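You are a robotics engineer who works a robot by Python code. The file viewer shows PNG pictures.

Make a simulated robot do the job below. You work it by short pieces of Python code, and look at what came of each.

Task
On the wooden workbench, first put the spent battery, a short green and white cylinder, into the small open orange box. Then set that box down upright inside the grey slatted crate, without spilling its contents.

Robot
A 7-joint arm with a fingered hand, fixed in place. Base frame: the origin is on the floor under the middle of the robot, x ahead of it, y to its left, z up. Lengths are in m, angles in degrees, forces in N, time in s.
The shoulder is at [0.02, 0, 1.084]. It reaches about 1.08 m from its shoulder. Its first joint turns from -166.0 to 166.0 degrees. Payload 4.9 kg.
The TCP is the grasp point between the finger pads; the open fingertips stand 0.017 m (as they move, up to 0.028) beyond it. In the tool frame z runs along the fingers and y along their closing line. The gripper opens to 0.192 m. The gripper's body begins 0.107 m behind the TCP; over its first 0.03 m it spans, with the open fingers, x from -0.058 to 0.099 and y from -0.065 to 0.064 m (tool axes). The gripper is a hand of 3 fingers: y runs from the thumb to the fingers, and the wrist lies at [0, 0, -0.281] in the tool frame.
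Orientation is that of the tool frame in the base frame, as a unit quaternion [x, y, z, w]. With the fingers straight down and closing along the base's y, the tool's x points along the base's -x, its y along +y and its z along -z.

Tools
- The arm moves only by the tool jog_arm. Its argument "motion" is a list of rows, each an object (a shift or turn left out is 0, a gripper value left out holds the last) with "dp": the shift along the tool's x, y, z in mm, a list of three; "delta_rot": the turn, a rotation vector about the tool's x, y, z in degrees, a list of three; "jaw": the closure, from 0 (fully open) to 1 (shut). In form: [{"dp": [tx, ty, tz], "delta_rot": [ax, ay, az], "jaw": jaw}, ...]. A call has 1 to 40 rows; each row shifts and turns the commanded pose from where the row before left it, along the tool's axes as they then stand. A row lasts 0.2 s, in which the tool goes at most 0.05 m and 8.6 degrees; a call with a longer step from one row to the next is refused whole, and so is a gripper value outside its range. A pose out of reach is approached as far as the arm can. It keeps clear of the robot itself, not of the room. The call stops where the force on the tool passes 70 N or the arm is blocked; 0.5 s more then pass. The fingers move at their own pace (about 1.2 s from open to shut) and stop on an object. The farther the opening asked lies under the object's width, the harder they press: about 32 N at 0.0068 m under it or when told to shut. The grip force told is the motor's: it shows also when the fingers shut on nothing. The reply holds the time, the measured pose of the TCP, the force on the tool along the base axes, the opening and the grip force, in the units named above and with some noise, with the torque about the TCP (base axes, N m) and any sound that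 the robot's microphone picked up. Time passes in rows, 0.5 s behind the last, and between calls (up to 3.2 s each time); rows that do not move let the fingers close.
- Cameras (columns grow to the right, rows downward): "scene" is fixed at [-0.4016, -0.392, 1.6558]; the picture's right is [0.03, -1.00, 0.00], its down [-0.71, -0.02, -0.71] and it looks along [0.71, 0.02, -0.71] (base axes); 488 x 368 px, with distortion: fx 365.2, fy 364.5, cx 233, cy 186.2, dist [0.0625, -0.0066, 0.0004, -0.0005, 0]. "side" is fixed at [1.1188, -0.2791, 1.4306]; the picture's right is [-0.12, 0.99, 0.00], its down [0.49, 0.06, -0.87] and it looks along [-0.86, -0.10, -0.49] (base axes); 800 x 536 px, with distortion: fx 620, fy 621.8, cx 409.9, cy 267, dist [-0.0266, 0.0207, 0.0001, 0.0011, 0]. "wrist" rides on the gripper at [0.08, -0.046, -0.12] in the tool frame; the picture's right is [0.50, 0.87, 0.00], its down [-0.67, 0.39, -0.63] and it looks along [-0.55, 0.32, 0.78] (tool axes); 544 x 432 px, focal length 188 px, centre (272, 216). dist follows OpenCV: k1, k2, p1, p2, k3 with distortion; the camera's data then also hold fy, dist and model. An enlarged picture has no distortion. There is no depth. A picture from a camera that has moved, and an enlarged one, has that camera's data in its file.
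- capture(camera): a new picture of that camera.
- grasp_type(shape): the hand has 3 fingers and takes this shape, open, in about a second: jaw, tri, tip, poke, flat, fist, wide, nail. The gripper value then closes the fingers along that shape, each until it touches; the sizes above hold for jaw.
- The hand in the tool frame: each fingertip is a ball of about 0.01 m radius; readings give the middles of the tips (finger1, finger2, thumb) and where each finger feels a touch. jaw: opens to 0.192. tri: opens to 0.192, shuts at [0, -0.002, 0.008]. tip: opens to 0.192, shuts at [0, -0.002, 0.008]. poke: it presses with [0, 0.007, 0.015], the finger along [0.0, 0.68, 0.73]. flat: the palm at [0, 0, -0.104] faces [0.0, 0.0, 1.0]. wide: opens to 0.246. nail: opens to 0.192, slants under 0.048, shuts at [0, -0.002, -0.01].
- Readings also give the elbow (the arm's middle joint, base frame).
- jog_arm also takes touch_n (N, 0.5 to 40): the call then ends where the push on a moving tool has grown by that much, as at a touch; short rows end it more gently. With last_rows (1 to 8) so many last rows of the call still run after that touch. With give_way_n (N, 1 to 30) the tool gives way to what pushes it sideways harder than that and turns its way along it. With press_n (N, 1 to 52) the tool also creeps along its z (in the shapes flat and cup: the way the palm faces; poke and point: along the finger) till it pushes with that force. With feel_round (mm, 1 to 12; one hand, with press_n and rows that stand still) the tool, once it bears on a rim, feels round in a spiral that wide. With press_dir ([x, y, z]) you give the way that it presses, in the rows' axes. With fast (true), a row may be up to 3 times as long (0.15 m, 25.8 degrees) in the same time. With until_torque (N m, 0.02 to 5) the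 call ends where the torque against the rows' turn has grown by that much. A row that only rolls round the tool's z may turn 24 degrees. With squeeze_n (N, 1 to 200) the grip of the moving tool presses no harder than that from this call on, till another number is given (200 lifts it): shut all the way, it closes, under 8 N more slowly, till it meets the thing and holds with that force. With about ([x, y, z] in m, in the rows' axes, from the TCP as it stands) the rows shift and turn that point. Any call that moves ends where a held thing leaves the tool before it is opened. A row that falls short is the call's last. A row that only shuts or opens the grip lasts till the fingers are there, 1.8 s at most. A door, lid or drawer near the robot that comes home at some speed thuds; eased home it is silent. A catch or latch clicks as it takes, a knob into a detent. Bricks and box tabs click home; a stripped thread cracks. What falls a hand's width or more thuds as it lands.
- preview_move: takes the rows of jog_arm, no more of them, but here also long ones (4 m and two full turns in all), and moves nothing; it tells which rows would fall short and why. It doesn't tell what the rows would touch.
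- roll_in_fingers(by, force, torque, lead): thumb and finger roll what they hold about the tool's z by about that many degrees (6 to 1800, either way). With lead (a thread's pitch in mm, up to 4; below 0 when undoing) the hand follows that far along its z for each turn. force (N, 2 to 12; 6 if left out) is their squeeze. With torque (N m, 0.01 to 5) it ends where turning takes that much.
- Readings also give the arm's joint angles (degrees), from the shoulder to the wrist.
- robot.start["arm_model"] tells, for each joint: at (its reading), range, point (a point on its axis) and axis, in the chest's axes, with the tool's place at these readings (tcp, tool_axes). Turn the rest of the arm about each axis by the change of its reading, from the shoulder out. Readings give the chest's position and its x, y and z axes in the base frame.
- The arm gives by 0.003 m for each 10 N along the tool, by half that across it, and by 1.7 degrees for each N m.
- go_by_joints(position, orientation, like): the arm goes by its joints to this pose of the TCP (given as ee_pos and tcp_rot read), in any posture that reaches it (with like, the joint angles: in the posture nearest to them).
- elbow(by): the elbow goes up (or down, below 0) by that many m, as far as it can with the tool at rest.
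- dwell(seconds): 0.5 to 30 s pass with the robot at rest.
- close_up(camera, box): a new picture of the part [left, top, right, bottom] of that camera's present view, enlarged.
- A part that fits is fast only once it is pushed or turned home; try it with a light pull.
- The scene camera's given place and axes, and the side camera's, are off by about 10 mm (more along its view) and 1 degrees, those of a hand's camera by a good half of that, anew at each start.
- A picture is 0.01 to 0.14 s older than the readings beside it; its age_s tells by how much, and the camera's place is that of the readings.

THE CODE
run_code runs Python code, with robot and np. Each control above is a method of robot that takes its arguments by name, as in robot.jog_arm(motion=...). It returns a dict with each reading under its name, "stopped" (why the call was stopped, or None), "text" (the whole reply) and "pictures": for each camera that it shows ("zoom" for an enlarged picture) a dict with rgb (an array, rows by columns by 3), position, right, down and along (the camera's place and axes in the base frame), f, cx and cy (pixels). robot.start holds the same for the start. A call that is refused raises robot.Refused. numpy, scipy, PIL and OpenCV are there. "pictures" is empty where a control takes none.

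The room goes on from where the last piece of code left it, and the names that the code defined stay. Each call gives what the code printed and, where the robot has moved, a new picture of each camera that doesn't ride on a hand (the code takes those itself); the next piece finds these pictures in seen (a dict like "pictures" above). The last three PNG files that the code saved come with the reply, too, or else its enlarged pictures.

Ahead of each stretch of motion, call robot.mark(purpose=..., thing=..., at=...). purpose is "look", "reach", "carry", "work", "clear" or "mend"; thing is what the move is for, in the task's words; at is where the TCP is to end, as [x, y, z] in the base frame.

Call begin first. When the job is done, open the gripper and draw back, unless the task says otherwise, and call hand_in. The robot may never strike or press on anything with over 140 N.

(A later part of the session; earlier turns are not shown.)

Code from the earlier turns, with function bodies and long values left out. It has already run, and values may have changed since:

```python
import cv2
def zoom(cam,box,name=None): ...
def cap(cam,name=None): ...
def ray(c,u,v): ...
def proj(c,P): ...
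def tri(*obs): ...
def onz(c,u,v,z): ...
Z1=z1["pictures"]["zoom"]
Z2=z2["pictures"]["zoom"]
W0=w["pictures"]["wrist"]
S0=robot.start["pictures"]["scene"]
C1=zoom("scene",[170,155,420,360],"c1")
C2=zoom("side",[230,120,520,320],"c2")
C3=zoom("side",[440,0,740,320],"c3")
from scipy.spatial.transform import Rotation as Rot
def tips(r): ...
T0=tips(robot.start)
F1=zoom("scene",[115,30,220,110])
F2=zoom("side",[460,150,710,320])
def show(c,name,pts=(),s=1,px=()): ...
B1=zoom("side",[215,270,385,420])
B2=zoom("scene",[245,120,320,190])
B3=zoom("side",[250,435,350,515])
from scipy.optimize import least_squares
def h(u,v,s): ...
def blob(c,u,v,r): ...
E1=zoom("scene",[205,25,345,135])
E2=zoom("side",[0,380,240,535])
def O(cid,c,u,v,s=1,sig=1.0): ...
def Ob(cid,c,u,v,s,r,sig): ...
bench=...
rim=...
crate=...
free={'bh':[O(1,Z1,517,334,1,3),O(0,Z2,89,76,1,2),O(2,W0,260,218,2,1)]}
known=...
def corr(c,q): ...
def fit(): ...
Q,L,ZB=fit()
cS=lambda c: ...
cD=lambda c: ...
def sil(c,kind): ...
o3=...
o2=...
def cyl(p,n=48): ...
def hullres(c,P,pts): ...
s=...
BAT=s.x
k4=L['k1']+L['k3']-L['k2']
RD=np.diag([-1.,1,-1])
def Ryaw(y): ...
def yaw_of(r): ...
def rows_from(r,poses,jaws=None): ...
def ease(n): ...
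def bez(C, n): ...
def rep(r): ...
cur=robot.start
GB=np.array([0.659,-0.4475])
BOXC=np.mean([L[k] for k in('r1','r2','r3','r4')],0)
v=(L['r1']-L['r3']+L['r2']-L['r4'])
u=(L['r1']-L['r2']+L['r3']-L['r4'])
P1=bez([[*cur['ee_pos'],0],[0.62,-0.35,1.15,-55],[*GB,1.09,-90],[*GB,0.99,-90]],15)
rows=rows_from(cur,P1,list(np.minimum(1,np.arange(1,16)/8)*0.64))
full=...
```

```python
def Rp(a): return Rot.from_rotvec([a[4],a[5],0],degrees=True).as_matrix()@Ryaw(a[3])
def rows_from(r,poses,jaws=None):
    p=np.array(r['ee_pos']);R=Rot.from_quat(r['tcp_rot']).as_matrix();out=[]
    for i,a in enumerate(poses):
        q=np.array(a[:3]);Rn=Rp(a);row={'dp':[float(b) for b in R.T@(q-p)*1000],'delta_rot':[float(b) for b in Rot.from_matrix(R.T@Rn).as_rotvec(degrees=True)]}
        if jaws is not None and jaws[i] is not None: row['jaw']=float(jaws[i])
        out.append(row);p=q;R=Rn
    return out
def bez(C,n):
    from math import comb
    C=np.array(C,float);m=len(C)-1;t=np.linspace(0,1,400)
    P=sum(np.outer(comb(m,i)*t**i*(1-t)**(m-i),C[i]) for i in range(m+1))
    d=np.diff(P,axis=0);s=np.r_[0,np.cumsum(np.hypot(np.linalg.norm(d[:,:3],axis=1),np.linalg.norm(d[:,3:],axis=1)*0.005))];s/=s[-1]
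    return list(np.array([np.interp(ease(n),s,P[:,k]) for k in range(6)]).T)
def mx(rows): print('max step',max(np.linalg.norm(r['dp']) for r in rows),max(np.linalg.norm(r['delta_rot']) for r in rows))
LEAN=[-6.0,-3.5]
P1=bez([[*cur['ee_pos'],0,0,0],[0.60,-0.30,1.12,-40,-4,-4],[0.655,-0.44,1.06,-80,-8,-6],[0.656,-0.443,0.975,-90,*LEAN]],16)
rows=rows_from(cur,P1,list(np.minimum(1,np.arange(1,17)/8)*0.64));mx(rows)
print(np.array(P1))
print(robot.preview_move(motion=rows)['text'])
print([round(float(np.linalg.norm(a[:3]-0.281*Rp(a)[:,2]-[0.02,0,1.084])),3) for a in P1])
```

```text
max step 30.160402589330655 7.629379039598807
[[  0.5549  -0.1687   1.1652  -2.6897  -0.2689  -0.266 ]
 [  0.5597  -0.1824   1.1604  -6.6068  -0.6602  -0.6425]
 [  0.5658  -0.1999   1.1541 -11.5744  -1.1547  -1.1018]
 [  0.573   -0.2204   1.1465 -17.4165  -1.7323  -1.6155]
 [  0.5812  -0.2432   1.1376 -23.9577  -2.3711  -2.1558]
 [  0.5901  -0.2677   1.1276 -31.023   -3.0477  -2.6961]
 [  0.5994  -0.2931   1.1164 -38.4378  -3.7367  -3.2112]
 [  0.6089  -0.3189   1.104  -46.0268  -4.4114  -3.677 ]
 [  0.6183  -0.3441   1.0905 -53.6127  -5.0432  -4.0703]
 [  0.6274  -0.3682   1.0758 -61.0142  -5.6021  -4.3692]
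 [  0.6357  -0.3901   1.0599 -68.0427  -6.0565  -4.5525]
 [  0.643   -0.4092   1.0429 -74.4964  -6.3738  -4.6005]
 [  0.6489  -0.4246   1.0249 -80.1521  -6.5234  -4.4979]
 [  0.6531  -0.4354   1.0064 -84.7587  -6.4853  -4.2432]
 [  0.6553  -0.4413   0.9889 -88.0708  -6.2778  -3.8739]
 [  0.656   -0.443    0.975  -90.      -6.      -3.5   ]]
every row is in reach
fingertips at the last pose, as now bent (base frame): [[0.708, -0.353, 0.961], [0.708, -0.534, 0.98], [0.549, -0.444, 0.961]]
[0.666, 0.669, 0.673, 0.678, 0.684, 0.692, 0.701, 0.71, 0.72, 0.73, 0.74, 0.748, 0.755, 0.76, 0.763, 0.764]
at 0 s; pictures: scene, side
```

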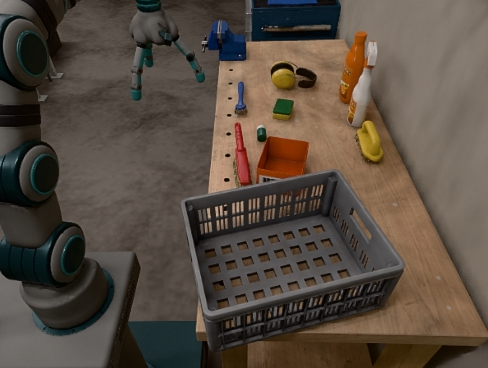

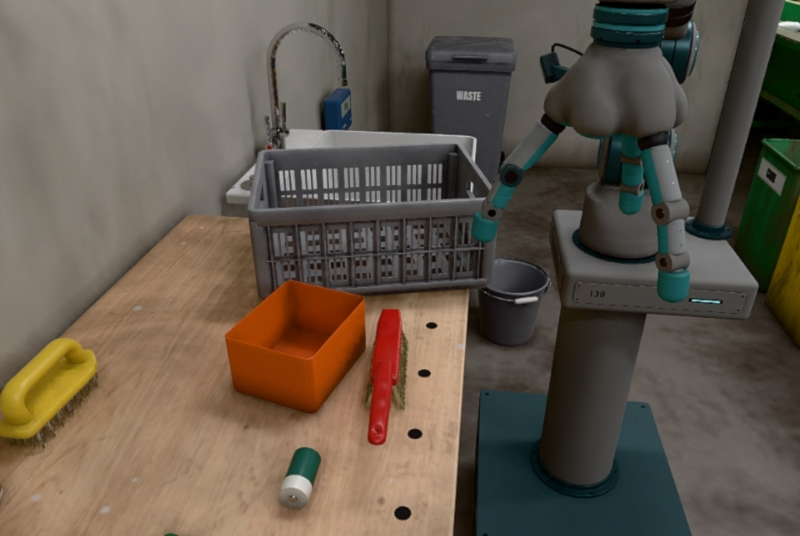

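```python
def onx(c,u,v,x):
    p,d=ray(c,u,v);return p+d*(x-p[0])/d[0]
tcp=np.array(cur['ee_pos'])
for n,P in [('distal',onx(cD(F2),103,200,tcp[0]+.012)),('mid',onx(cD(F2),165,87,tcp[0]+.014)),('base',onx(cD(C3),352,198,tcp[0])),('distal s',onx(cS(F1),*h(763,381,2),tcp[0]-.012)),('mid s',onx(cS(F1),*h(697,260,2),tcp[0]-.014)),('base s',onx(cS(F1),*h(560,65,2),tcp[0])),('end',onx(cD(F2),76,290,tcp[0]))]:
    print(n,P-tcp)
print('brush end',tri((cD(Z1),514,362),(cS(Z2),90,72)))
```

```text
distal [ 0.012  -0.1012  0.0184]
mid [ 0.014  -0.0858  0.0563]
base [ 0.     -0.0476  0.11  ]
distal s [-0.012  -0.1011  0.0182]
mid s [-0.014 -0.086  0.056]
base s [-0.     -0.0519  0.106 ]
end [ 0.     -0.1071 -0.0185]
brush end (array([ 0.6399, -0.3645,  0.9508]), [0.0012, 0.0012])
at 0 s; pictures: none, as the robot has not moved
```

```python
GB=np.array([0.642,-0.4475])
P1=bez([[*cur['ee_pos'],0,0,0],[0.60,-0.30,1.12,-40,-4,-4],[0.648,-0.44,1.06,-85,-8,-5],[0.643,-0.445,0.975,-90,*LEAN]],16)
rows=rows_from(cur,P1,list(np.minimum(1,np.arange(1,17)/8)*0.64));mx(rows)
robot.mark(purpose="reach",thing="spent battery",at=[0.642,-0.4465,0.905])
cur=robot.jog_arm(motion=rows);rep(cur);T1=tips(cur);print(T1)
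W1=cap("wrist");G1=zoom("side",[170,280,440,530]);G2=zoom("scene",[220,60,320,160])
show(W1,"w",np.vstack([cyl(BAT,8),T1]),2);show(cD(G1),"g1",T1,1.5);show(cS(G2),"g2",T1,2)
```

```text
max step 29.254463601949215 7.7834091843000675
stopped None
clock 3.7
ee_pos [0.6429, -0.4434, 0.9773]
tcp_rot [0.705, 0.707, -0.017, 0.059]
ft_force [-0.3, 0.1, 0.2]
moment [-0.02, -0.01, -0.02]
width 0.0685
grip_force 0.1
fingertips [[0.0379, 0.0216, 0.0083], [-0.0377, 0.0221, 0.0079], [0.0001, -0.0435, 0.008]]
joint angles [29.1, 49.4, 5.2, 43.8, -3.9, 75.6, -28.4]
elbow [0.2898, -0.1508, 1.2725]
yaw -90.02119369672555
[[ 0.665  -0.4065  0.9663]
 [ 0.6654 -0.4816  0.9748]
 [ 0.6    -0.4444  0.9668]]
at 4 s; pictures: scene, side, w.png, g1.png, g2.png
```

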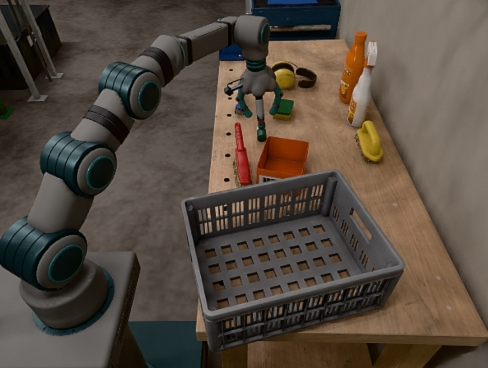

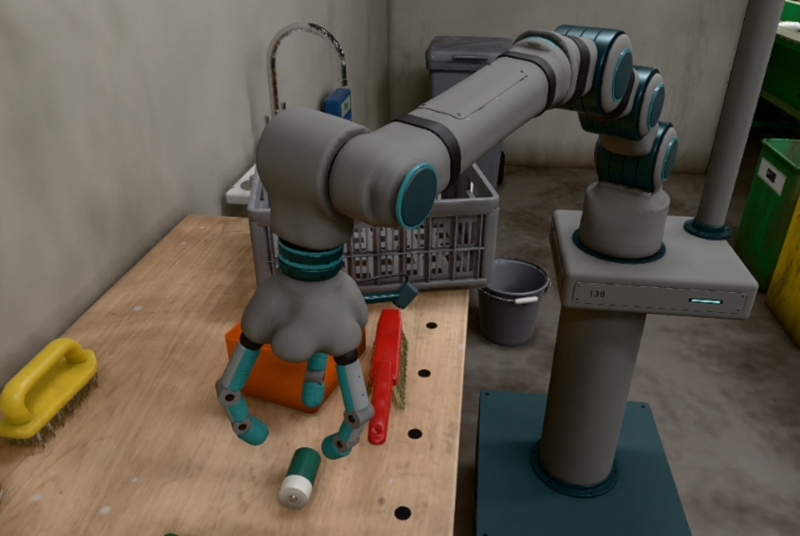

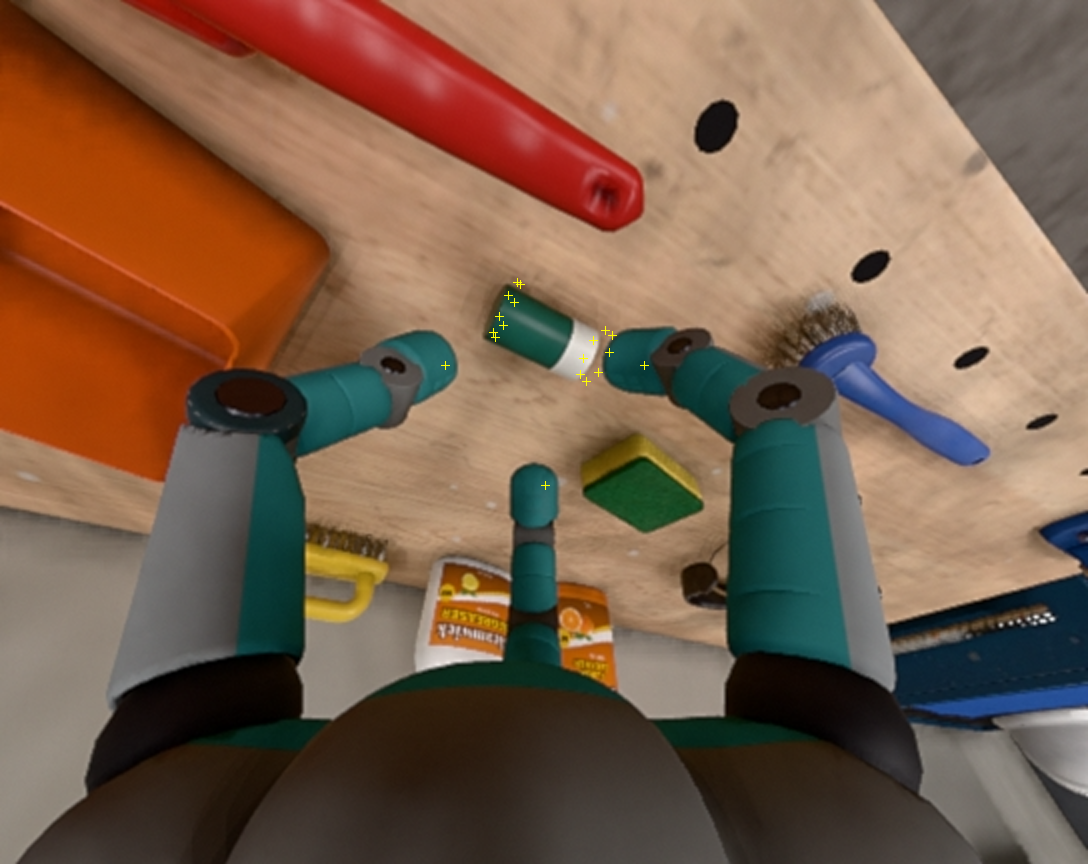

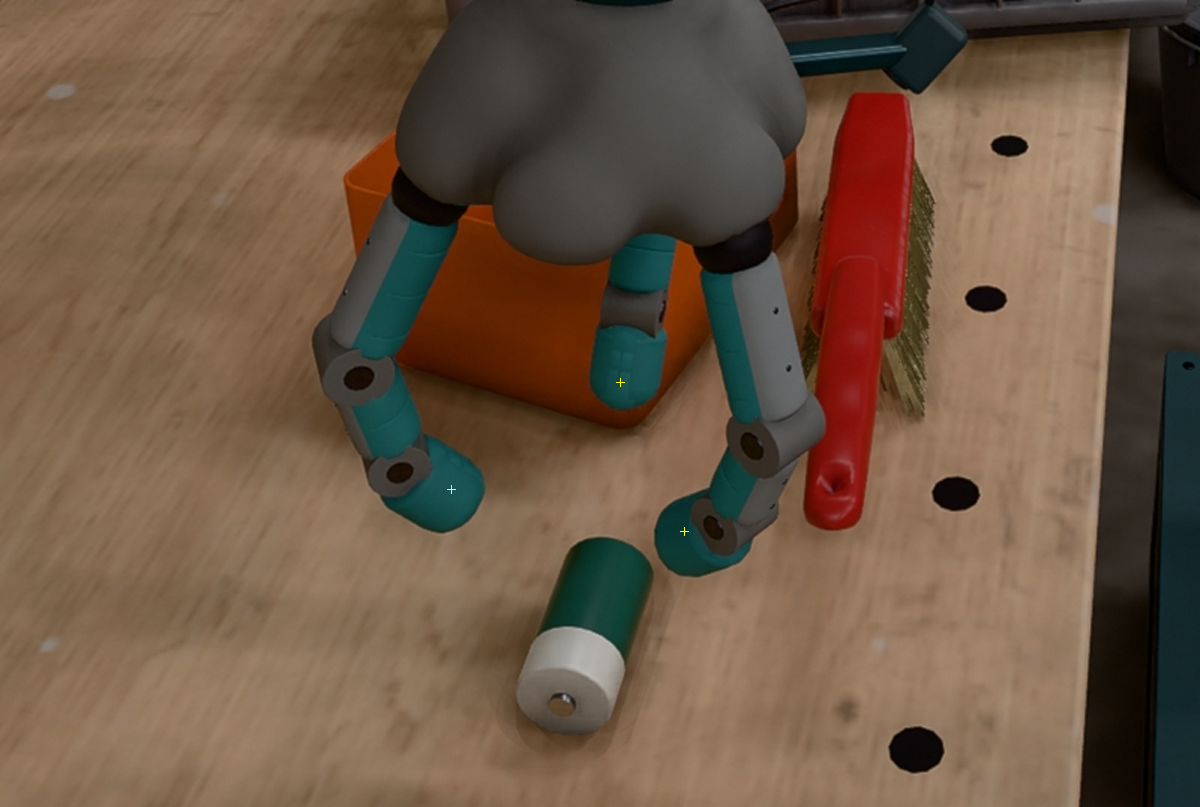

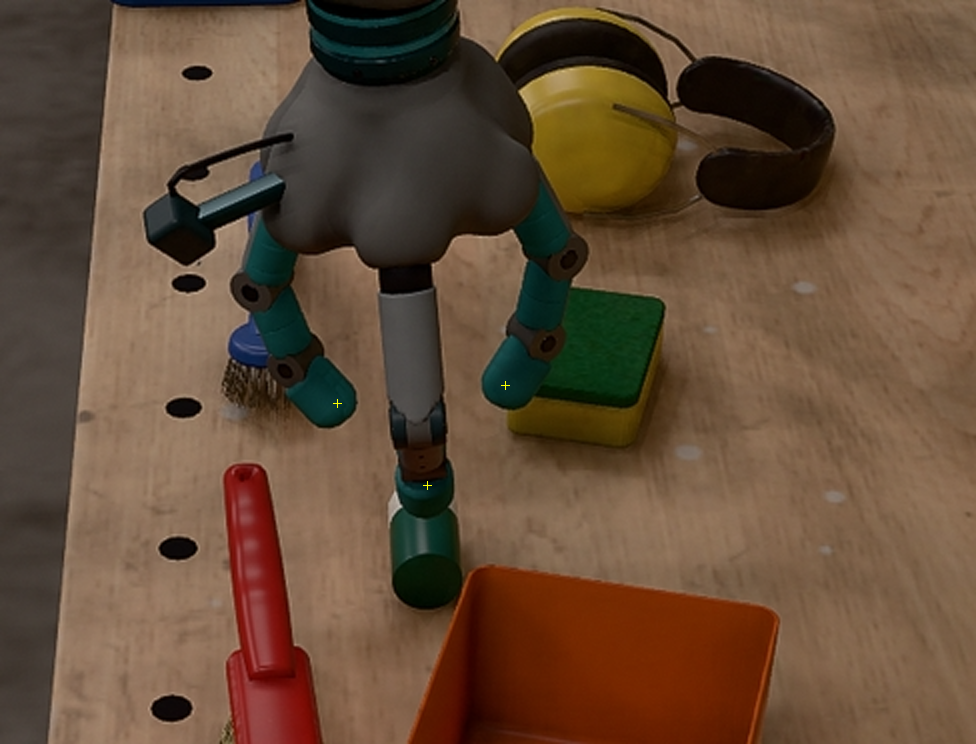

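```python
R1=Rot.from_quat(cur['tcp_rot']).as_matrix();p1=np.array(cur['ee_pos']);R0=Rot.from_quat(robot.start['tcp_rot']).as_matrix()
def corr(c,q):
    c=dict(c);q=np.array(q)
    if 'Rt' in c: M=c['Rt']@R0.T;q=np.r_[M@q[:3],M@q[3:]]
    R=Rot.from_rotvec(q[3:6]).as_matrix()
    c['position']=np.array(c['position'])+q[:3]
    for k in('right','down','along'):c[k]=R@np.array(c[k])
    return c
W1['Rt']=R1
cW=lambda c:corr(c,Q[2])
for uv in [(716,126),(870,266),(971,357),(1042,421)]:print(onz(cW(W1),*h(*uv,2),ZB))
bench['hA'].append(Ob(2,W1,716,126,2,17,.6));bench['hD'].append(Ob(2,W1,870,266,2,13,.6));bench['hE'].append(Ob(2,W1,971,357,2,11,.6));bench['hF'].append(Ob(2,W1,1042,421,2,10,.6))
rim['r1'].append(O(2,W1,231,336,2,2))
free['bh'].append(O(2,W1,606,197,2,3))
known+=[(T1[0],[O(0,G2,331,402,2,4),O(1,G1,690,540,1.5,4)]),(T1[1],[O(0,G2,507,383,2,4),O(1,G1,449,494,1.5,4),O(2,W1,534,487,2,2)]),(T1[2],[O(0,G2,426,491,2,4),O(1,G1,625,378,1.5,4)])]
Q,L,ZB=fit()
def onplane(c,u,v,P0,n):
    p,d=ray(c,u,v);return p+d*((P0-p)@n)/(d@n)
def tool(P): return R1.T@(P-p1)
def radial(P,ang):
    t=tool(P);e=np.array([np.cos(ang),np.sin(ang),0]);return np.array([t@e,t@[-e[1],e[0],0],t[2]])
a2=np.radians(150);a1=np.radians(30)
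# finger2 joint faces seen in side (one face) 
for n,c,uv,s,ang,off in [('f2 mid',cD(G1),(358,378),1.5,a2,-.014),('f2 dist',cD(G1),(399,472),1.5,a2,-.012),('f1 mid',cD(G1),(752,446),1.5,a1,.014),('f1 dist',cD(G1),(713,528),1.5,a1,.012),('f2 mid',cS(G2),(569,259),2,a2,.014),('f1 mid',cS(G2),(249,293),2,a1,-.014)]:
    nn=R1@np.array([-np.sin(ang),np.cos(ang),0]);print(n,radial(onplane(c,*h(*uv,s),p1+nn*off,nn),ang))
nn=R1[:,0]
for uv in [(247,397),(188,405),(307,405),(393,365)]:print('thumb',tool(onplane(cW(W1),*h(*uv,2),p1+nn*.013,nn)))
ow=[h(u,v,2) for u,v in [(510,286),(486,322),(486,338),(520,356),(552,371),(576,380),(594,362),(600,335),(575,319),(540,301)]]
def br(p): return np.r_[np.array(hullres(cD(B3),cyl(p),o3))/2,hullres(cS(B2),cyl(p),o2),hullres(cW(W1),cyl(p),ow)]
s=least_squares(br,BAT,x_scale=[.001,.001,.001,.02,.001,.001],jac=lambda p:np.array([(br(p+e)-br(p-e))/2e-4 for e in np.eye(6)*1e-4]).T)
BAT=s.x;print(BAT,s.cost)
```

```text
[ 0.6676 -0.3341  0.8826]
[ 0.785  -0.3335  0.8826]
[ 0.9025 -0.3326  0.8826]
[ 1.0197 -0.3317  0.8826]
cost 12.952962640807252 136 z [0.882  0.9708 1.0483] [0.0011 0.0013 0.0023]
[[ 0.0127  0.0069  0.0069  0.0227 -0.0057 -0.0079]
 [-0.0047  0.005  -0.0022  0.0054  0.0101 -0.0001]
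 [-0.0048  0.002   0.0034  0.0058 -0.0007 -0.0029]]
[ 1.4  0.8  0.8  1.4 -0.4 -0.5 -0.5  0.6 -0.2  0.3  0.6 -0.  -0.9  0.4
  0.6  0.6 -0.1 -0.3  0.1 -0.2  0.1  0.1 -0.1  0.1  0.1  0.1  0.3 -0.
  0.1  0.1 -0.3  0.   0.2  0.   0.3  0.  -0.   0.1 -0.  -0.1  0.1  0.1
  0.   0.4  0.3  0.   0.   0.2  0.   0.3  0.5  0.2 -0.1  0.2  0.2  0.2
  0.4  0.1 -0.1 -0.2 -0.3 -0.2  0.1  0.1  0.3  0.3 -0.  -0.1 -0.1 -0.1
 -0.2 -0.2  0.2 -0.7 -0.  -0.5 -0.4 -0.2 -0.5  0.2  0.1  0.4  0.2  0.3
 -0.5 -0.1 -0.6  0.3 -0.3  0.4 -0.4  0.6  0.4  0.2  0.3 -0.2 -0.2 -0.8
 -0.1 -0.2 -0.5  0.1 -0.3  0.1 -0.3  0.2 -0.  -0.6  0.7 -0.   0.3  0.7
  0.1 -0.8 -0.4 -0.4 -0.2  0.3 -0.7 -0.   1.   0.3  0.6 -0.2 -0.8 -1.1
 -0.5 -0.1  0.3 -0.3  0.6 -1.1 -0.1 -1.1 -0.7  1.1]
hA [ 0.6682 -0.3326  0.882 ] [0.0008 0.0007]
hB [ 0.5496 -0.3329  0.882 ] [0.0008 0.0008]
hC [ 0.431  -0.3334  0.882 ] [0.0014 0.0012]
hD [ 0.7866 -0.3321  0.882 ] [0.0014 0.0011]
hE [ 0.9052 -0.3318  0.882 ] [0.0022 0.0015]
hF [ 1.0237 -0.3315  0.882 ] [0.0031 0.0019]
s1 [ 0.7055 -0.6487  0.882 ] [0.0015 0.0016]
s2 [ 0.6627 -0.6377  0.882 ] [0.0015 0.0015]
s3 [ 0.7003 -0.7319  0.882 ] [0.0017 0.0019]
s4 [ 0.7441 -0.5823  0.882 ] [0.002  0.0017]
r1 [ 0.533  -0.4632  0.9708] [0.0012 0.0013]
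r2 [ 0.5006 -0.582   0.9708] [0.0021 0.0016]
r3 [ 0.387  -0.4252  0.9708] [0.0022 0.0016]
r4 [ 0.3554 -0.5431  0.9708] [0.0025 0.0019]
k1 [ 0.2846 -0.6166  1.0483] [0.0034 0.0025]
k2 [ 0.0135 -0.6899  1.0483] [0.0033 0.0032]
k3 [-0.0899 -0.3191  1.0483] [0.0031 0.003 ]
[ 0.6242 -0.3653  0.9565]
f2 mid [ 0.0739 -0.014  -0.0542]
f2 dist [ 0.0618 -0.012  -0.0144]
f1 mid [ 0.0777  0.014  -0.0558]
f1 dist [ 0.0645  0.012  -0.0153]
f2 mid [ 0.0723  0.014  -0.0521]
f1 mid [ 0.0727 -0.014  -0.0517]
thumb [ 0.013  -0.0767 -0.0537]
thumb [ 0.013  -0.083  -0.0611]
thumb [ 0.013  -0.0665 -0.0495]
thumb [ 0.013  -0.0552 -0.0206]
[ 0.6485 -0.4483  0.8983  0.0042  0.0159  0.0579] 5.429128169038422
at 4 s; pictures: none, as the robot has not moved
```

```python
P2=bez([[*cur['ee_pos'],-90,*LEAN],[0.6395,-0.4475,0.945,-90,*LEAN],[0.6392,-0.4475,0.9062,-90,*LEAN]],6)
rows=rows_from(cur,P2);mx(rows)
robot.mark(purpose="reach",thing="spent battery",at=[0.639,-0.4475,0.906])
cur=robot.jog_arm(motion=rows);rep(cur);T2=tips(cur);print(T2)
def wcap():
    c=cap("wrist");c['Rt']=Rot.from_quat(cur['tcp_rot']).as_matrix();return cW(c)
W2=wcap();G1=zoom("side",[190,360,410,530])
show(W2,"w",np.vstack([cyl(BAT,8),T2]),2);show(cD(G1),"g1",T2,1.3)
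```

```text
max step 15.334639385355784 0.24698451324087564
stopped None
clock 5.4
ee_pos [0.6378, -0.4492, 0.9036]
tcp_rot [0.704, 0.707, -0.017, 0.059]
ft_force [0.9, -0.5, 0.9]
moment [0.01, -0.01, 0.01]
width 0.0685
grip_force 0.1
fingertips [[0.0379, 0.0216, 0.0083], [-0.0377, 0.0221, 0.0079], [0.0001, -0.0435, 0.008]]
joint angles [29.6, 49.7, 9.2, 47.6, -4.0, 67.5, -28.4]
elbow [0.2931, -0.156, 1.2591]
yaw -89.93996186557679
[[ 0.6598 -0.4122  0.8926]
 [ 0.6604 -0.4874  0.9011]
 [ 0.5949 -0.4503  0.8931]]
at 5 s; pictures: scene, side, w.png, g1.png
```

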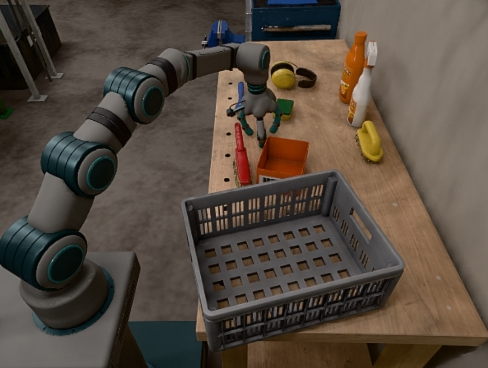

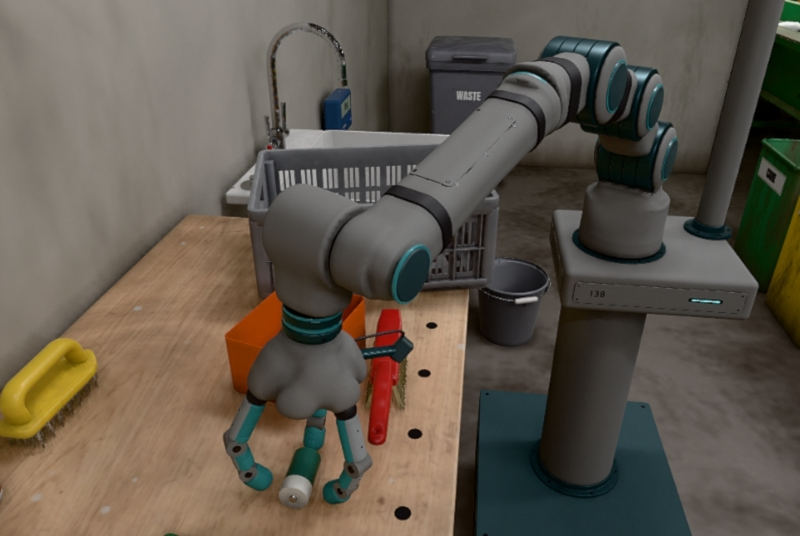

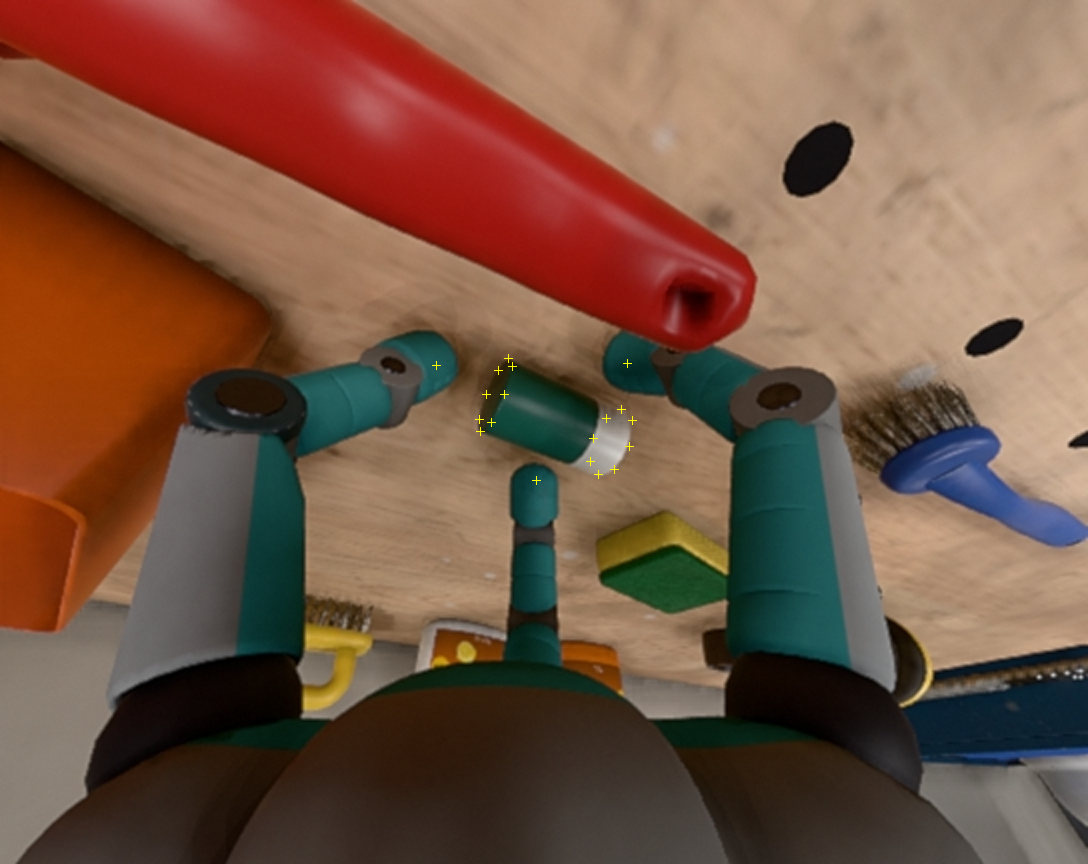

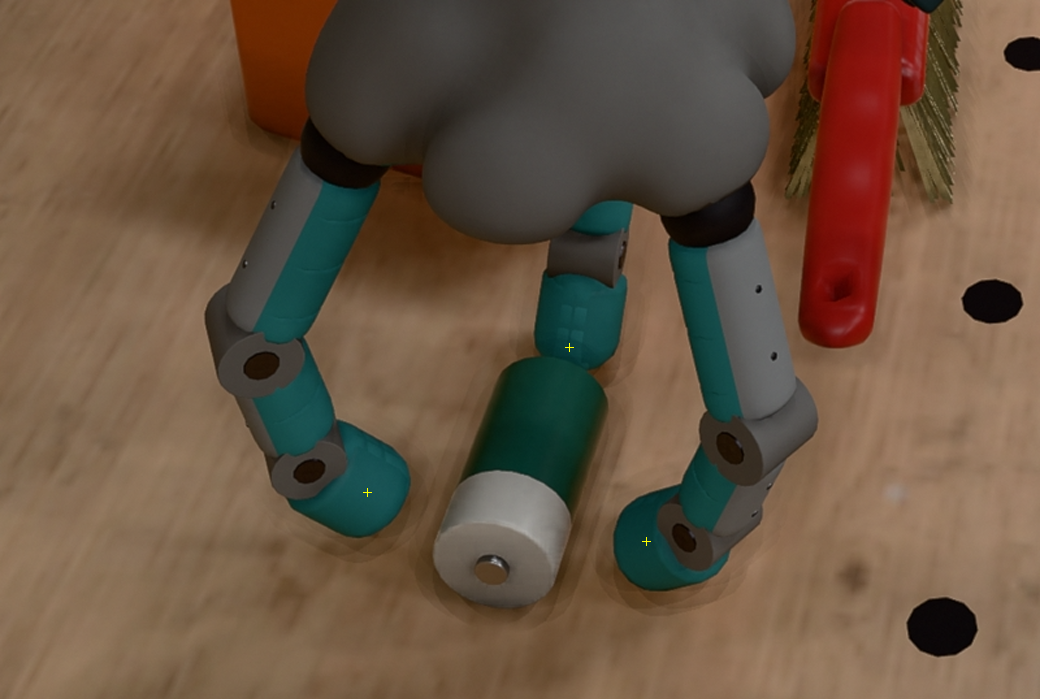

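```python
a=[0.6392,-0.4480,0.9053,-90,*LEAN]
rows=rows_from(cur,[a],[0.70])+[{'jaw':1.0},{'jaw':1.0}]
cur=robot.jog_arm(motion=rows,squeeze_n=12);print(cur['text']);T2=tips(cur);print(T2)
W2=wcap();G1=zoom("side",[190,360,410,530])
show(W2,"w",np.vstack([cyl(BAT,8),T2]),2);show(cD(G1),"g1",T2,1.3)
```

```text
clock: 7.4
ee_pos: [0.6399, -0.4485, 0.9041]
tcp_rot: [0.708, 0.703, -0.014, 0.055]
ft_force: [-2.0, -0.4, -0.7]
mean force: [-0.14, -0.19, 0.35]
moment: [-0.01, -0.03, -0.02]
width: 0.0332
grip_force: 12.3
shape: jaw
fingertips: [[0.0229, 0.0112, 0.0059], [-0.0243, 0.0121, 0.0066], [0.0005, -0.0215, 0.007]]
touch: [[0.0155, 0.0109, 0.0067], [-0.0168, 0.0119, 0.0071], [0.0003, -0.014, 0.0072]]
joint angles: [29.6, 50.4, 8.8, 46.9, -3.6, 68.4, -28.1]
elbow: [0.2933, -0.151, 1.2586]
joints allow a turn about the tool's z of: [200.0, -140.0]
chest position: [-0.0003, 0.0007, 1.0837]
chest axes: [[1.0, 0.0004, -0.0001], [-0.0004, 1.0, 0.0], [0.0001, 0.0, 1.0]]
[[ 0.6516 -0.4263  0.8967]
 [ 0.6521 -0.4734  0.9006]
 [ 0.6188 -0.4486  0.8958]]
at 7 s; pictures: scene, side, w.png, g1.png
```

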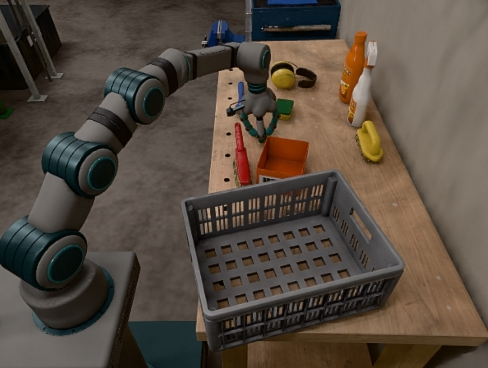

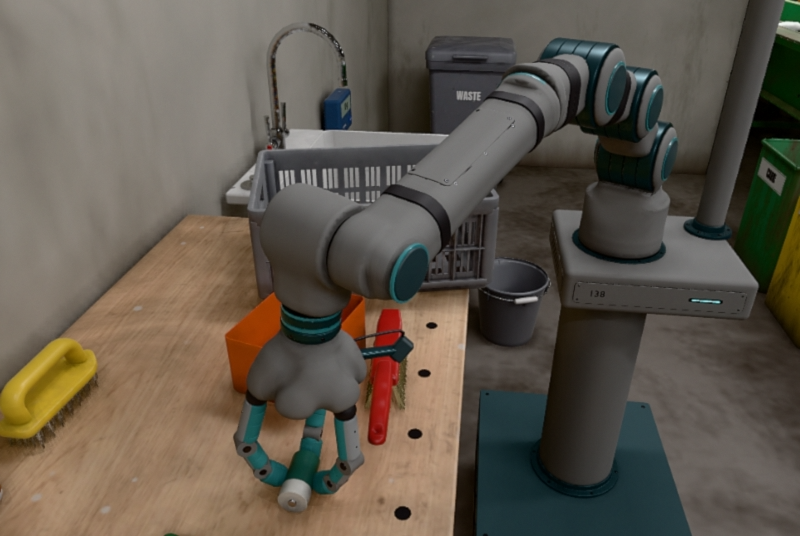

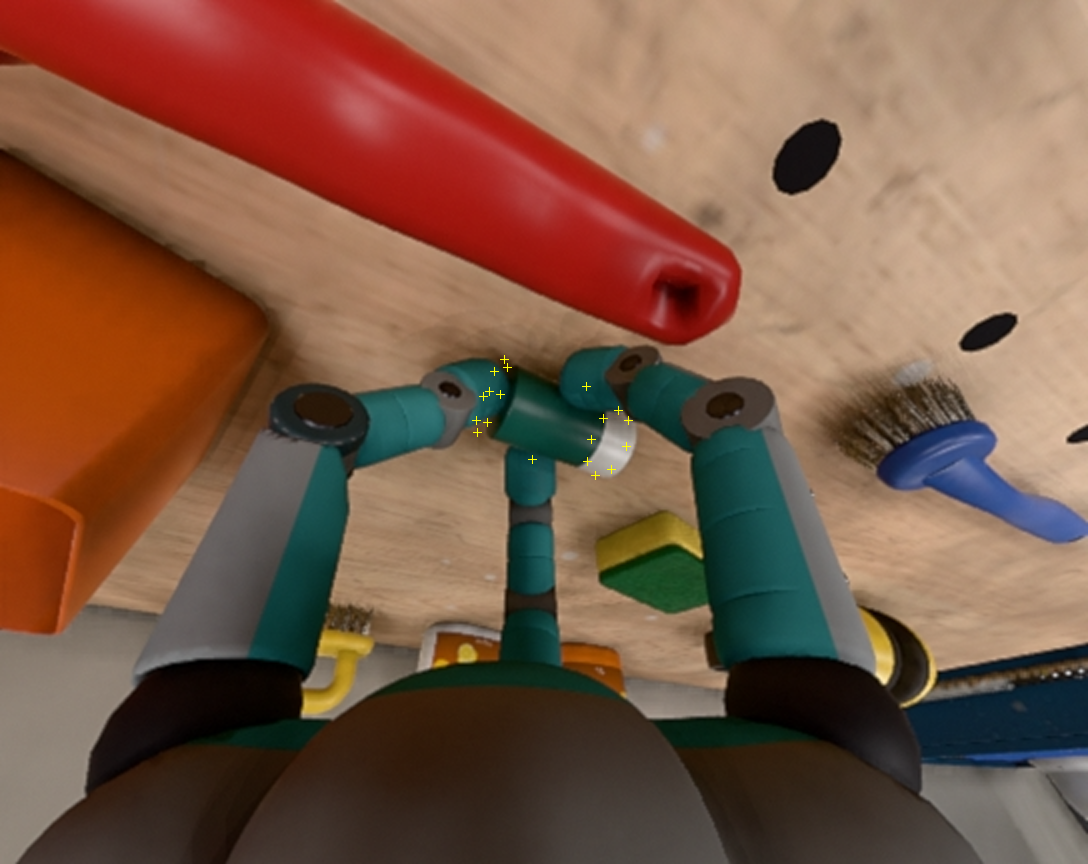

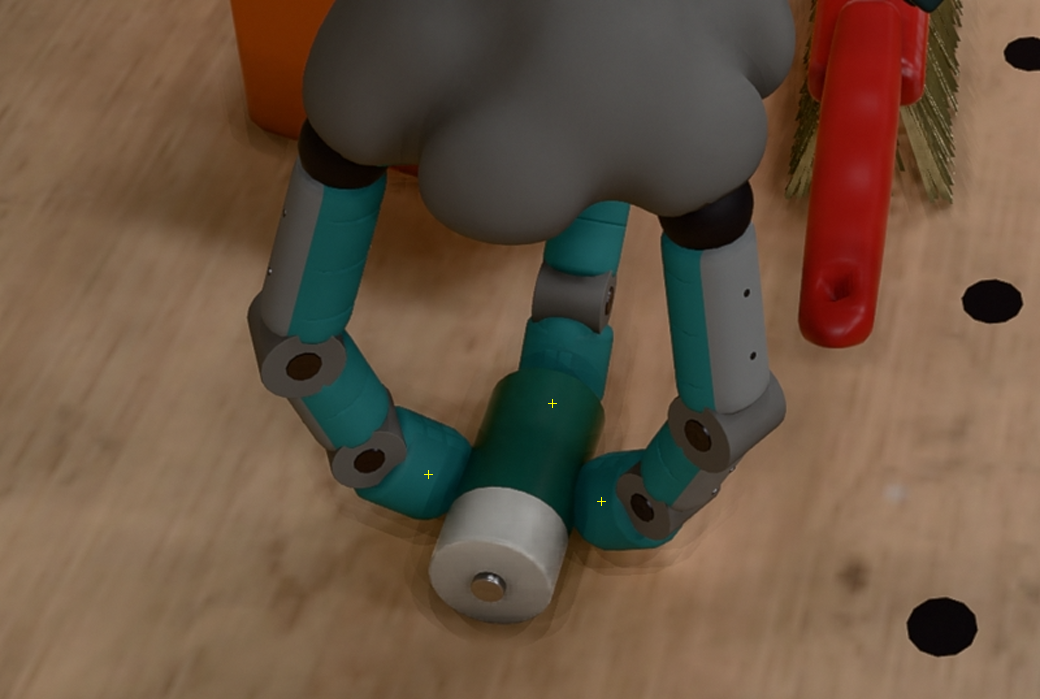

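```python
R1=Rot.from_quat(cur['tcp_rot']).as_matrix();p1=np.array(cur['ee_pos'])
for n,c,uv,s,ang,off in [('f2 mid',cD(G1),(303,367),1.3,a2,-.012),('f2 dist',cD(G1),(368,461),1.3,a2,-.010),('f1 mid',cD(G1),(697,435),1.3,a1,.012),('f1 dist',cD(G1),(642,507),1.3,a1,.010),('f1 mid w',W2,(724,405),2,a1,-.012),('f1 dist w',W2,(630,362),2,a1,-.010),('f1 outer',W2,(778,408),2,a1,-.012)]:
    nn=R1@np.array([-np.sin(ang),np.cos(ang),0]);print(n,radial(onplane(c,*h(*uv,s),p1+nn*off,nn),ang))
nn=R1[:,0]
for uv in [(323,408),(270,412),(450,390)]:print('thumb',tool(onplane(W2,*h(*uv,2),p1+nn*.012,nn)))
# box rim edges (outer) from straight parts
ZR=L['r1'][2]
ed={'+x':[(cD(B1),260,380,1.5),(cD(B1),580,469,1.5),(cS(B2),400,176,2),(cS(B2),720,224,2)],
    '-x':[(cD(B1),600,64,1.5),(cD(B1),900,131,1.5),(cS(B2),270,523,2),(cS(B2),620,584,2)],
    '+y':[(cD(B1),700,440,1.5),(cD(B1),920,188,1.5),(cS(B2),310,228,2),(cS(B2),230,452,2)],
    '-y':[(cD(B1),240,305,1.5),(cD(B1),490,92,1.5),(cS(B2),760,292,2),(cS(B2),706,535,2)]}
BOXC=np.mean([L[k] for k in('r1','r2','r3','r4')],0);th=np.radians(-14.9);ex=np.array([np.cos(th),np.sin(th),0]);ey=np.array([-np.sin(th),np.cos(th),0]);print(BOXC)
for k,v in ed.items(): print(k,[np.round([(onz(c,*h(a,b,s),ZR)-BOXC)@ex,(onz(c,*h(a,b,s),ZR)-BOXC)@ey],4).tolist() for c,a,b,s in v])
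```

```text
f2 mid [ 0.0617 -0.012  -0.0522]
f2 dist [ 0.0452 -0.01   -0.0144]
f1 mid [ 0.0677  0.012  -0.0558]
f1 dist [ 0.0501  0.01   -0.0181]
f1 mid w [ 0.063  -0.012  -0.0469]
f1 dist w [ 0.0452 -0.01   -0.0058]
f1 outer [ 0.0721 -0.012  -0.0546]
thumb [ 0.012  -0.0642 -0.0486]
thumb [ 0.012  -0.0723 -0.0557]
thumb [ 0.012  -0.0374 -0.0201]
[ 0.444  -0.5033  0.9708]
+x [[0.0784, -0.0416], [0.0796, 0.0451], [0.0795, 0.044], [0.0796, -0.0495]]
-x [[-0.0791, -0.0438], [-0.0787, 0.0471], [-0.0781, 0.0474], [-0.0786, -0.0458]]
+y [[0.0599, 0.0647], [-0.0556, 0.0642], [0.0489, 0.0642], [-0.0528, 0.0641]]
-y [[0.0544, -0.0645], [-0.0549, -0.0633], [0.0513, -0.0647], [-0.0541, -0.0647]]
at 7 s; pictures: none, as the robot has not moved
```

```python
def rounded(W,rad,n):
    W=np.array(W,float);pts=[W[0]]
    for i in range(1,len(W)-1):
        la=np.linalg.norm(W[i,:3]-W[i-1,:3]);lb=np.linalg.norm(W[i+1,:3]-W[i,:3]);r=rad[i-1]
        a=W[i]+(W[i-1]-W[i])*min(r/la,1 if i==1 else .5);b=W[i]+(W[i+1]-W[i])*min(r/lb,1 if i==len(W)-2 else .5)
        for t in np.linspace(0,1,30):pts.append((1-t)**2*a+2*t*(1-t)*W[i]+t*t*b)
    pts.append(W[-1]);P=np.array(pts);d=np.diff(P,axis=0)
    s=np.r_[0,np.cumsum(np.hypot(np.linalg.norm(d[:,:3],axis=1),np.linalg.norm(d[:,3:],axis=1)*0.004)+1e-9)];s/=s[-1]
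    return list(np.array([np.interp(ease(n),s,P[:,k]) for k in range(6)]).T)
DP=BOXC-ey*0.0128;print(DP)
P3=rounded([[0.6395,-0.4485,0.9045,-90,*LEAN],[0.638,-0.450,1.035,-90,*LEAN],[DP[0],DP[1],1.035,-74.9,0,0],[DP[0],DP[1],0.965,-74.9,0,0]],[0.07,0.05],18)
print(np.array(P3));rows=rows_from(cur,P3);mx(rows)
pv=robot.preview_move(motion=rows)['text'];print(pv)
if pv.startswith('every row'):
    robot.mark(purpose="carry",thing="spent battery",at=[float(DP[0]),float(DP[1]),0.932])
    cur=robot.jog_arm(motion=rows);print(cur['text']);T3=tips(cur)
    W3=wcap();G1=zoom("side",[190,220,410,420]);G2=zoom("scene",[240,100,330,190])
    show(W3,"w",[L[k] for k in('r1','r2','r3','r4')],2);show(cD(G1),"g1",T3,1.3);show(cS(G2),"g2",T3,2)
```

```text
[ 0.4407 -0.5157  0.9708]
[[  0.6394  -0.4486   0.9139 -90.      -6.      -3.5   ]
 [  0.6392  -0.4488   0.9273 -90.      -6.      -3.5   ]
 [  0.639   -0.449    0.9442 -90.      -6.      -3.5   ]
 [  0.6388  -0.4492   0.9641 -90.      -6.      -3.5   ]
 [  0.6367  -0.4501   0.9863 -89.8591  -5.944   -3.4673]
 [  0.6283  -0.453    1.0087 -89.238   -5.6972  -3.3234]
 [  0.6111  -0.4589   1.0258 -87.935   -5.1795  -3.0214]
 [  0.5881  -0.4666   1.0338 -86.1784  -4.4815  -2.6142]
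 [  0.5634  -0.4748   1.035  -84.2907  -3.7314  -2.1767]
 [  0.5387  -0.4831   1.035  -82.3977  -2.9792  -1.7379]
 [  0.5144  -0.4912   1.035  -80.5393  -2.2408  -1.3071]
 [  0.491   -0.499    1.035  -78.7498  -1.5297  -0.8923]
 [  0.4692  -0.5062   1.0324 -77.0791  -0.8659  -0.5051]
 [  0.4518  -0.512    1.0216 -75.7454  -0.3359  -0.1959]
 [  0.443   -0.515    1.0045 -75.0749  -0.0695  -0.0405]
 [  0.4408  -0.5157   0.9878 -74.9036  -0.0014  -0.0008]
 [  0.4407  -0.5157   0.9744 -74.9      0.       0.    ]
 [  0.4407  -0.5157   0.965  -74.9      0.       0.    ]]
max step 26.067774932582868 2.083622834646791
every row is in reach
fingertips at the last pose, as now bent (base frame): [[0.445, -0.49, 0.96], [0.458, -0.535, 0.959], [0.42, -0.52, 0.96]]
clock: 11.4
ee_pos: [0.4393, -0.5156, 0.9649]
tcp_rot: [0.609, 0.793, -0.001, 0.001]
ft_force: [-0.2, 0.1, -1.2]
moment: [-0.01, 0.0, -0.01]
width: 0.0328
grip_force: 12.2
shape: jaw
fingertips: [[0.0227, 0.0135, 0.0074], [-0.0246, 0.0145, 0.0066], [0.0002, -0.0201, 0.0055]]
touch: [[0.0162, 0.0133, 0.0081], [-0.0171, 0.0142, 0.0083], [0.0001, -0.0125, 0.0073]]
joint angles: [44.9, 31.2, 12.8, 64.3, -0.1, 71.4, -59.8]
elbow: [0.1945, -0.1765, 1.3402]
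joints allow a turn about the tool's z of: [230.0, -110.0]
chest position: [-0.0003, 0.0006, 1.0837]
chest axes: [[1.0, 0.0004, -0.0001], [-0.0004, 1.0, 0.0001], [0.0001, -0.0001, 1.0]]
at 11 s; pictures: scene, side, w.png, g1.png, g2.png
```

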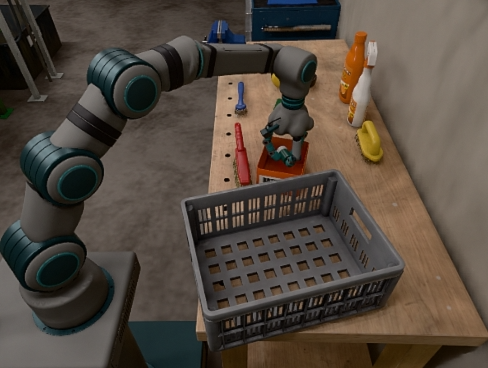

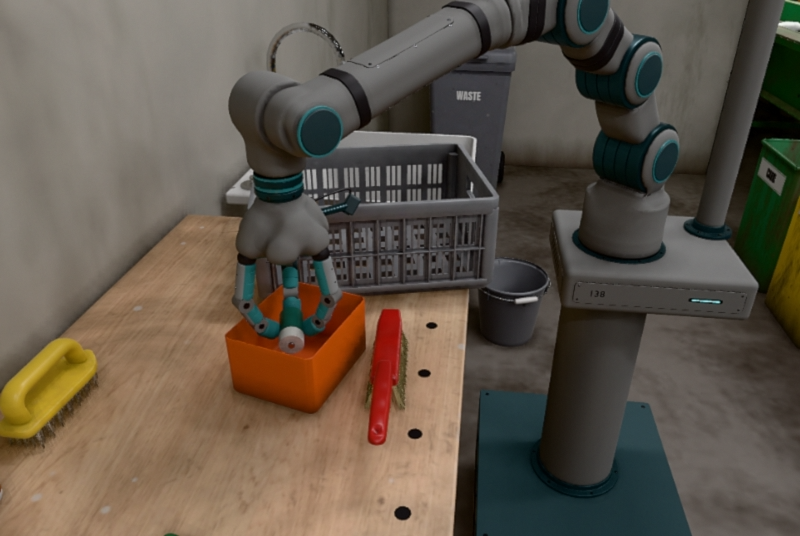

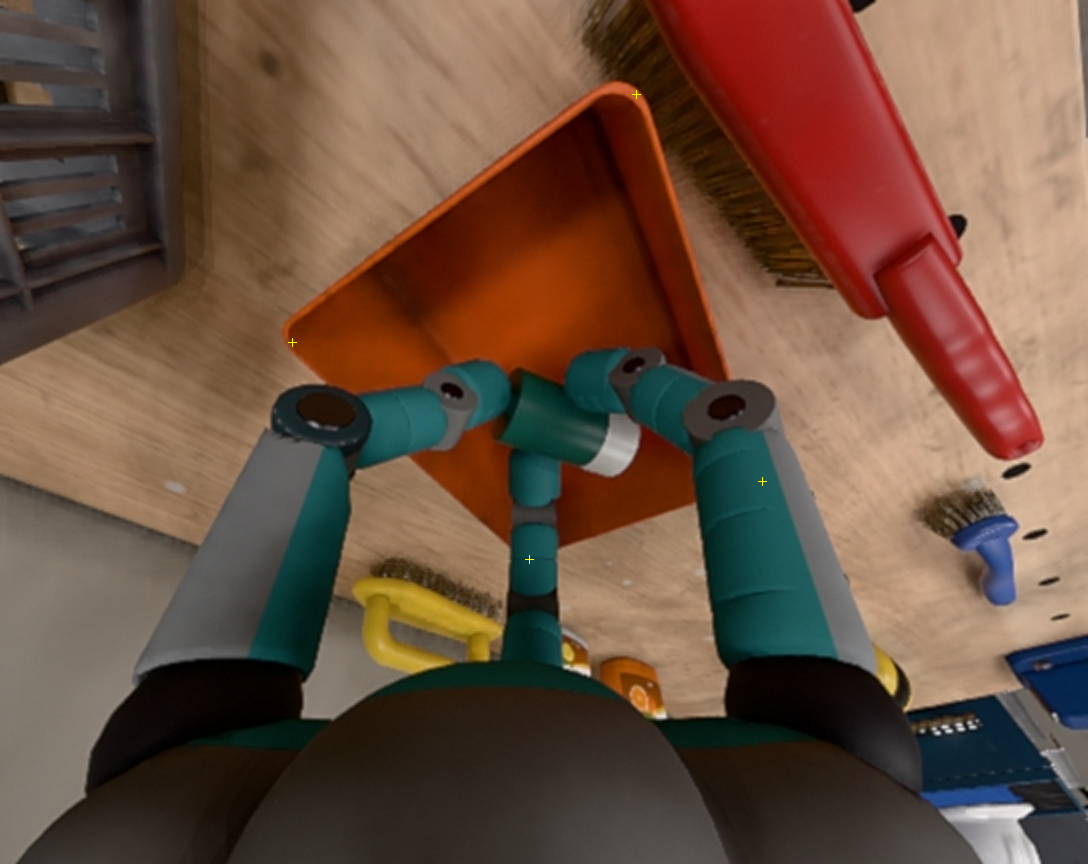

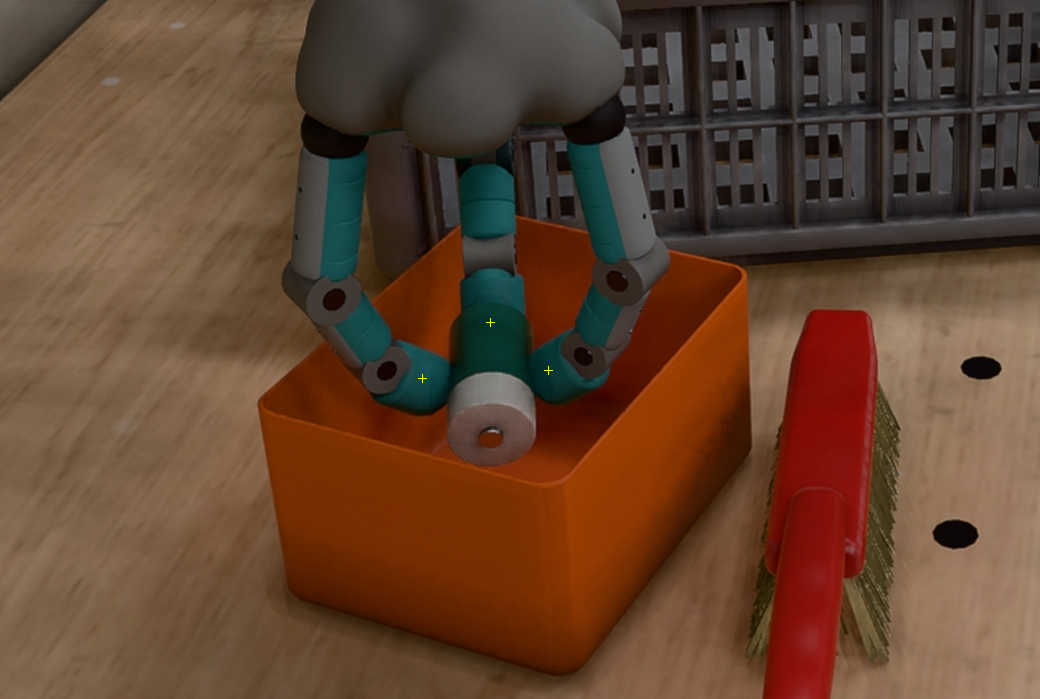

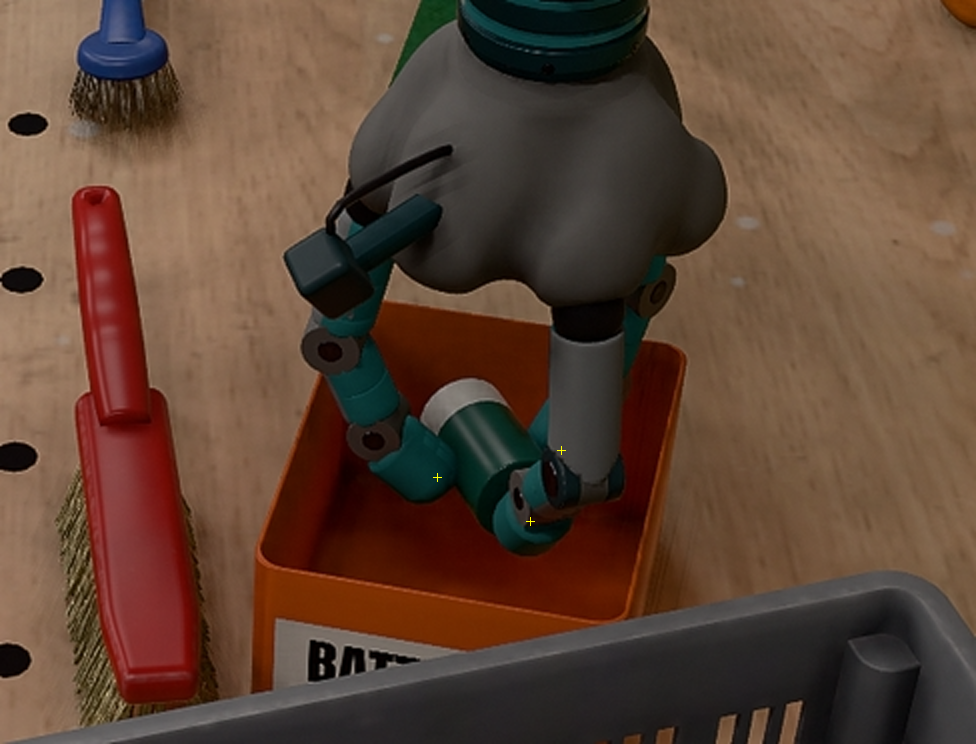

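```python
bx=lambda P:np.round([(P-BOXC)@ex,(P-BOXC)@ey,P[2]],4)
print('-x edge',[bx(onz(W3,*h(*uv,2),ZR)) for uv in [(320,296),(450,197),(580,99)]])
print('+y edge',[bx(onz(W3,*h(*uv,2),ZR)) for uv in [(657,140),(695,265),(728,370)]])
print('-y edge',[bx(onz(W3,*h(*uv,2),ZR)) for uv in [(320,378),(440,487),(500,540)]])
print('+x edge',[bx(onz(W3,*h(*uv,2),ZR)) for uv in [(570,545),(685,506)]])
R1=Rot.from_quat(cur['tcp_rot']).as_matrix();p1=np.array(cur['ee_pos']);print('tcp',bx(p1))
nn=R1@np.array([-np.sin(a1),np.cos(a1),0])
print('f1 knuckle centre/outer (scene)',[bx(onplane(cS(G2),*h(*uv,2),p1-nn*.011,nn)) for uv in [(329,351),(301,349),(373,440),(347,440)]])
print('f1 knuckle (side)',[bx(onplane(cD(G1),*h(*uv,1.3),p1+nn*.011,nn)) for uv in [(617,280),(583,356)]])
nn=R1@np.array([-np.sin(a2),np.cos(a2),0])
print('f2 knuckle (side)',[bx(onplane(cD(G1),*h(*uv,1.3),p1-nn*.011,nn)) for uv in [(334,299),(386,370)]], bx(onplane(cS(G2),*h(657,291,2),p1+nn*.011,nn)))
nn=R1[:,0]
print('thumb knuckle',bx(onplane(cS(G2),*h(556,478,2),p1+nn*.011,nn)),bx(onplane(W3,*h(323,409,2),p1+nn*.011,nn)))
```

```text
-x edge [array([-0.0809, -0.0405,  0.9708]), array([-0.0811,  0.0108,  0.9708]), array([-0.081 ,  0.0493,  0.9708])]
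+y edge [array([-0.0648,  0.0622,  0.9708]), array([-0.0313,  0.0619,  0.9708]), array([0.0094, 0.0619, 0.9708])]
-y edge [array([-0.0613, -0.0648,  0.9708]), array([ 0.0048, -0.0656,  0.9708]), array([ 0.0524, -0.0654,  0.9708])]
+x edge [array([ 0.0751, -0.0359,  0.9708]), array([0.0747, 0.0265, 0.9708])]
tcp [-0.0014 -0.0131  0.9649]
f1 knuckle centre/outer (scene) [array([-0.0123,  0.0529,  1.015 ]), array([-0.0123,  0.0628,  1.014 ]), array([-0.0123,  0.0356,  0.9788]), array([-0.0123,  0.0448,  0.9769])]
f1 knuckle (side) [array([0.0097, 0.0528, 1.0135]), array([0.0097, 0.036 , 0.9762])]
f2 knuckle (side) [array([ 0.0583, -0.0349,  1.0126]), array([ 0.0446, -0.027 ,  0.9755])] [ 0.0438 -0.0519  1.0192]
thumb knuckle [-0.0598 -0.0337  1.0147] [-0.0621 -0.0351  1.0115]
at 11 s; pictures: none, as the robot has not moved
```

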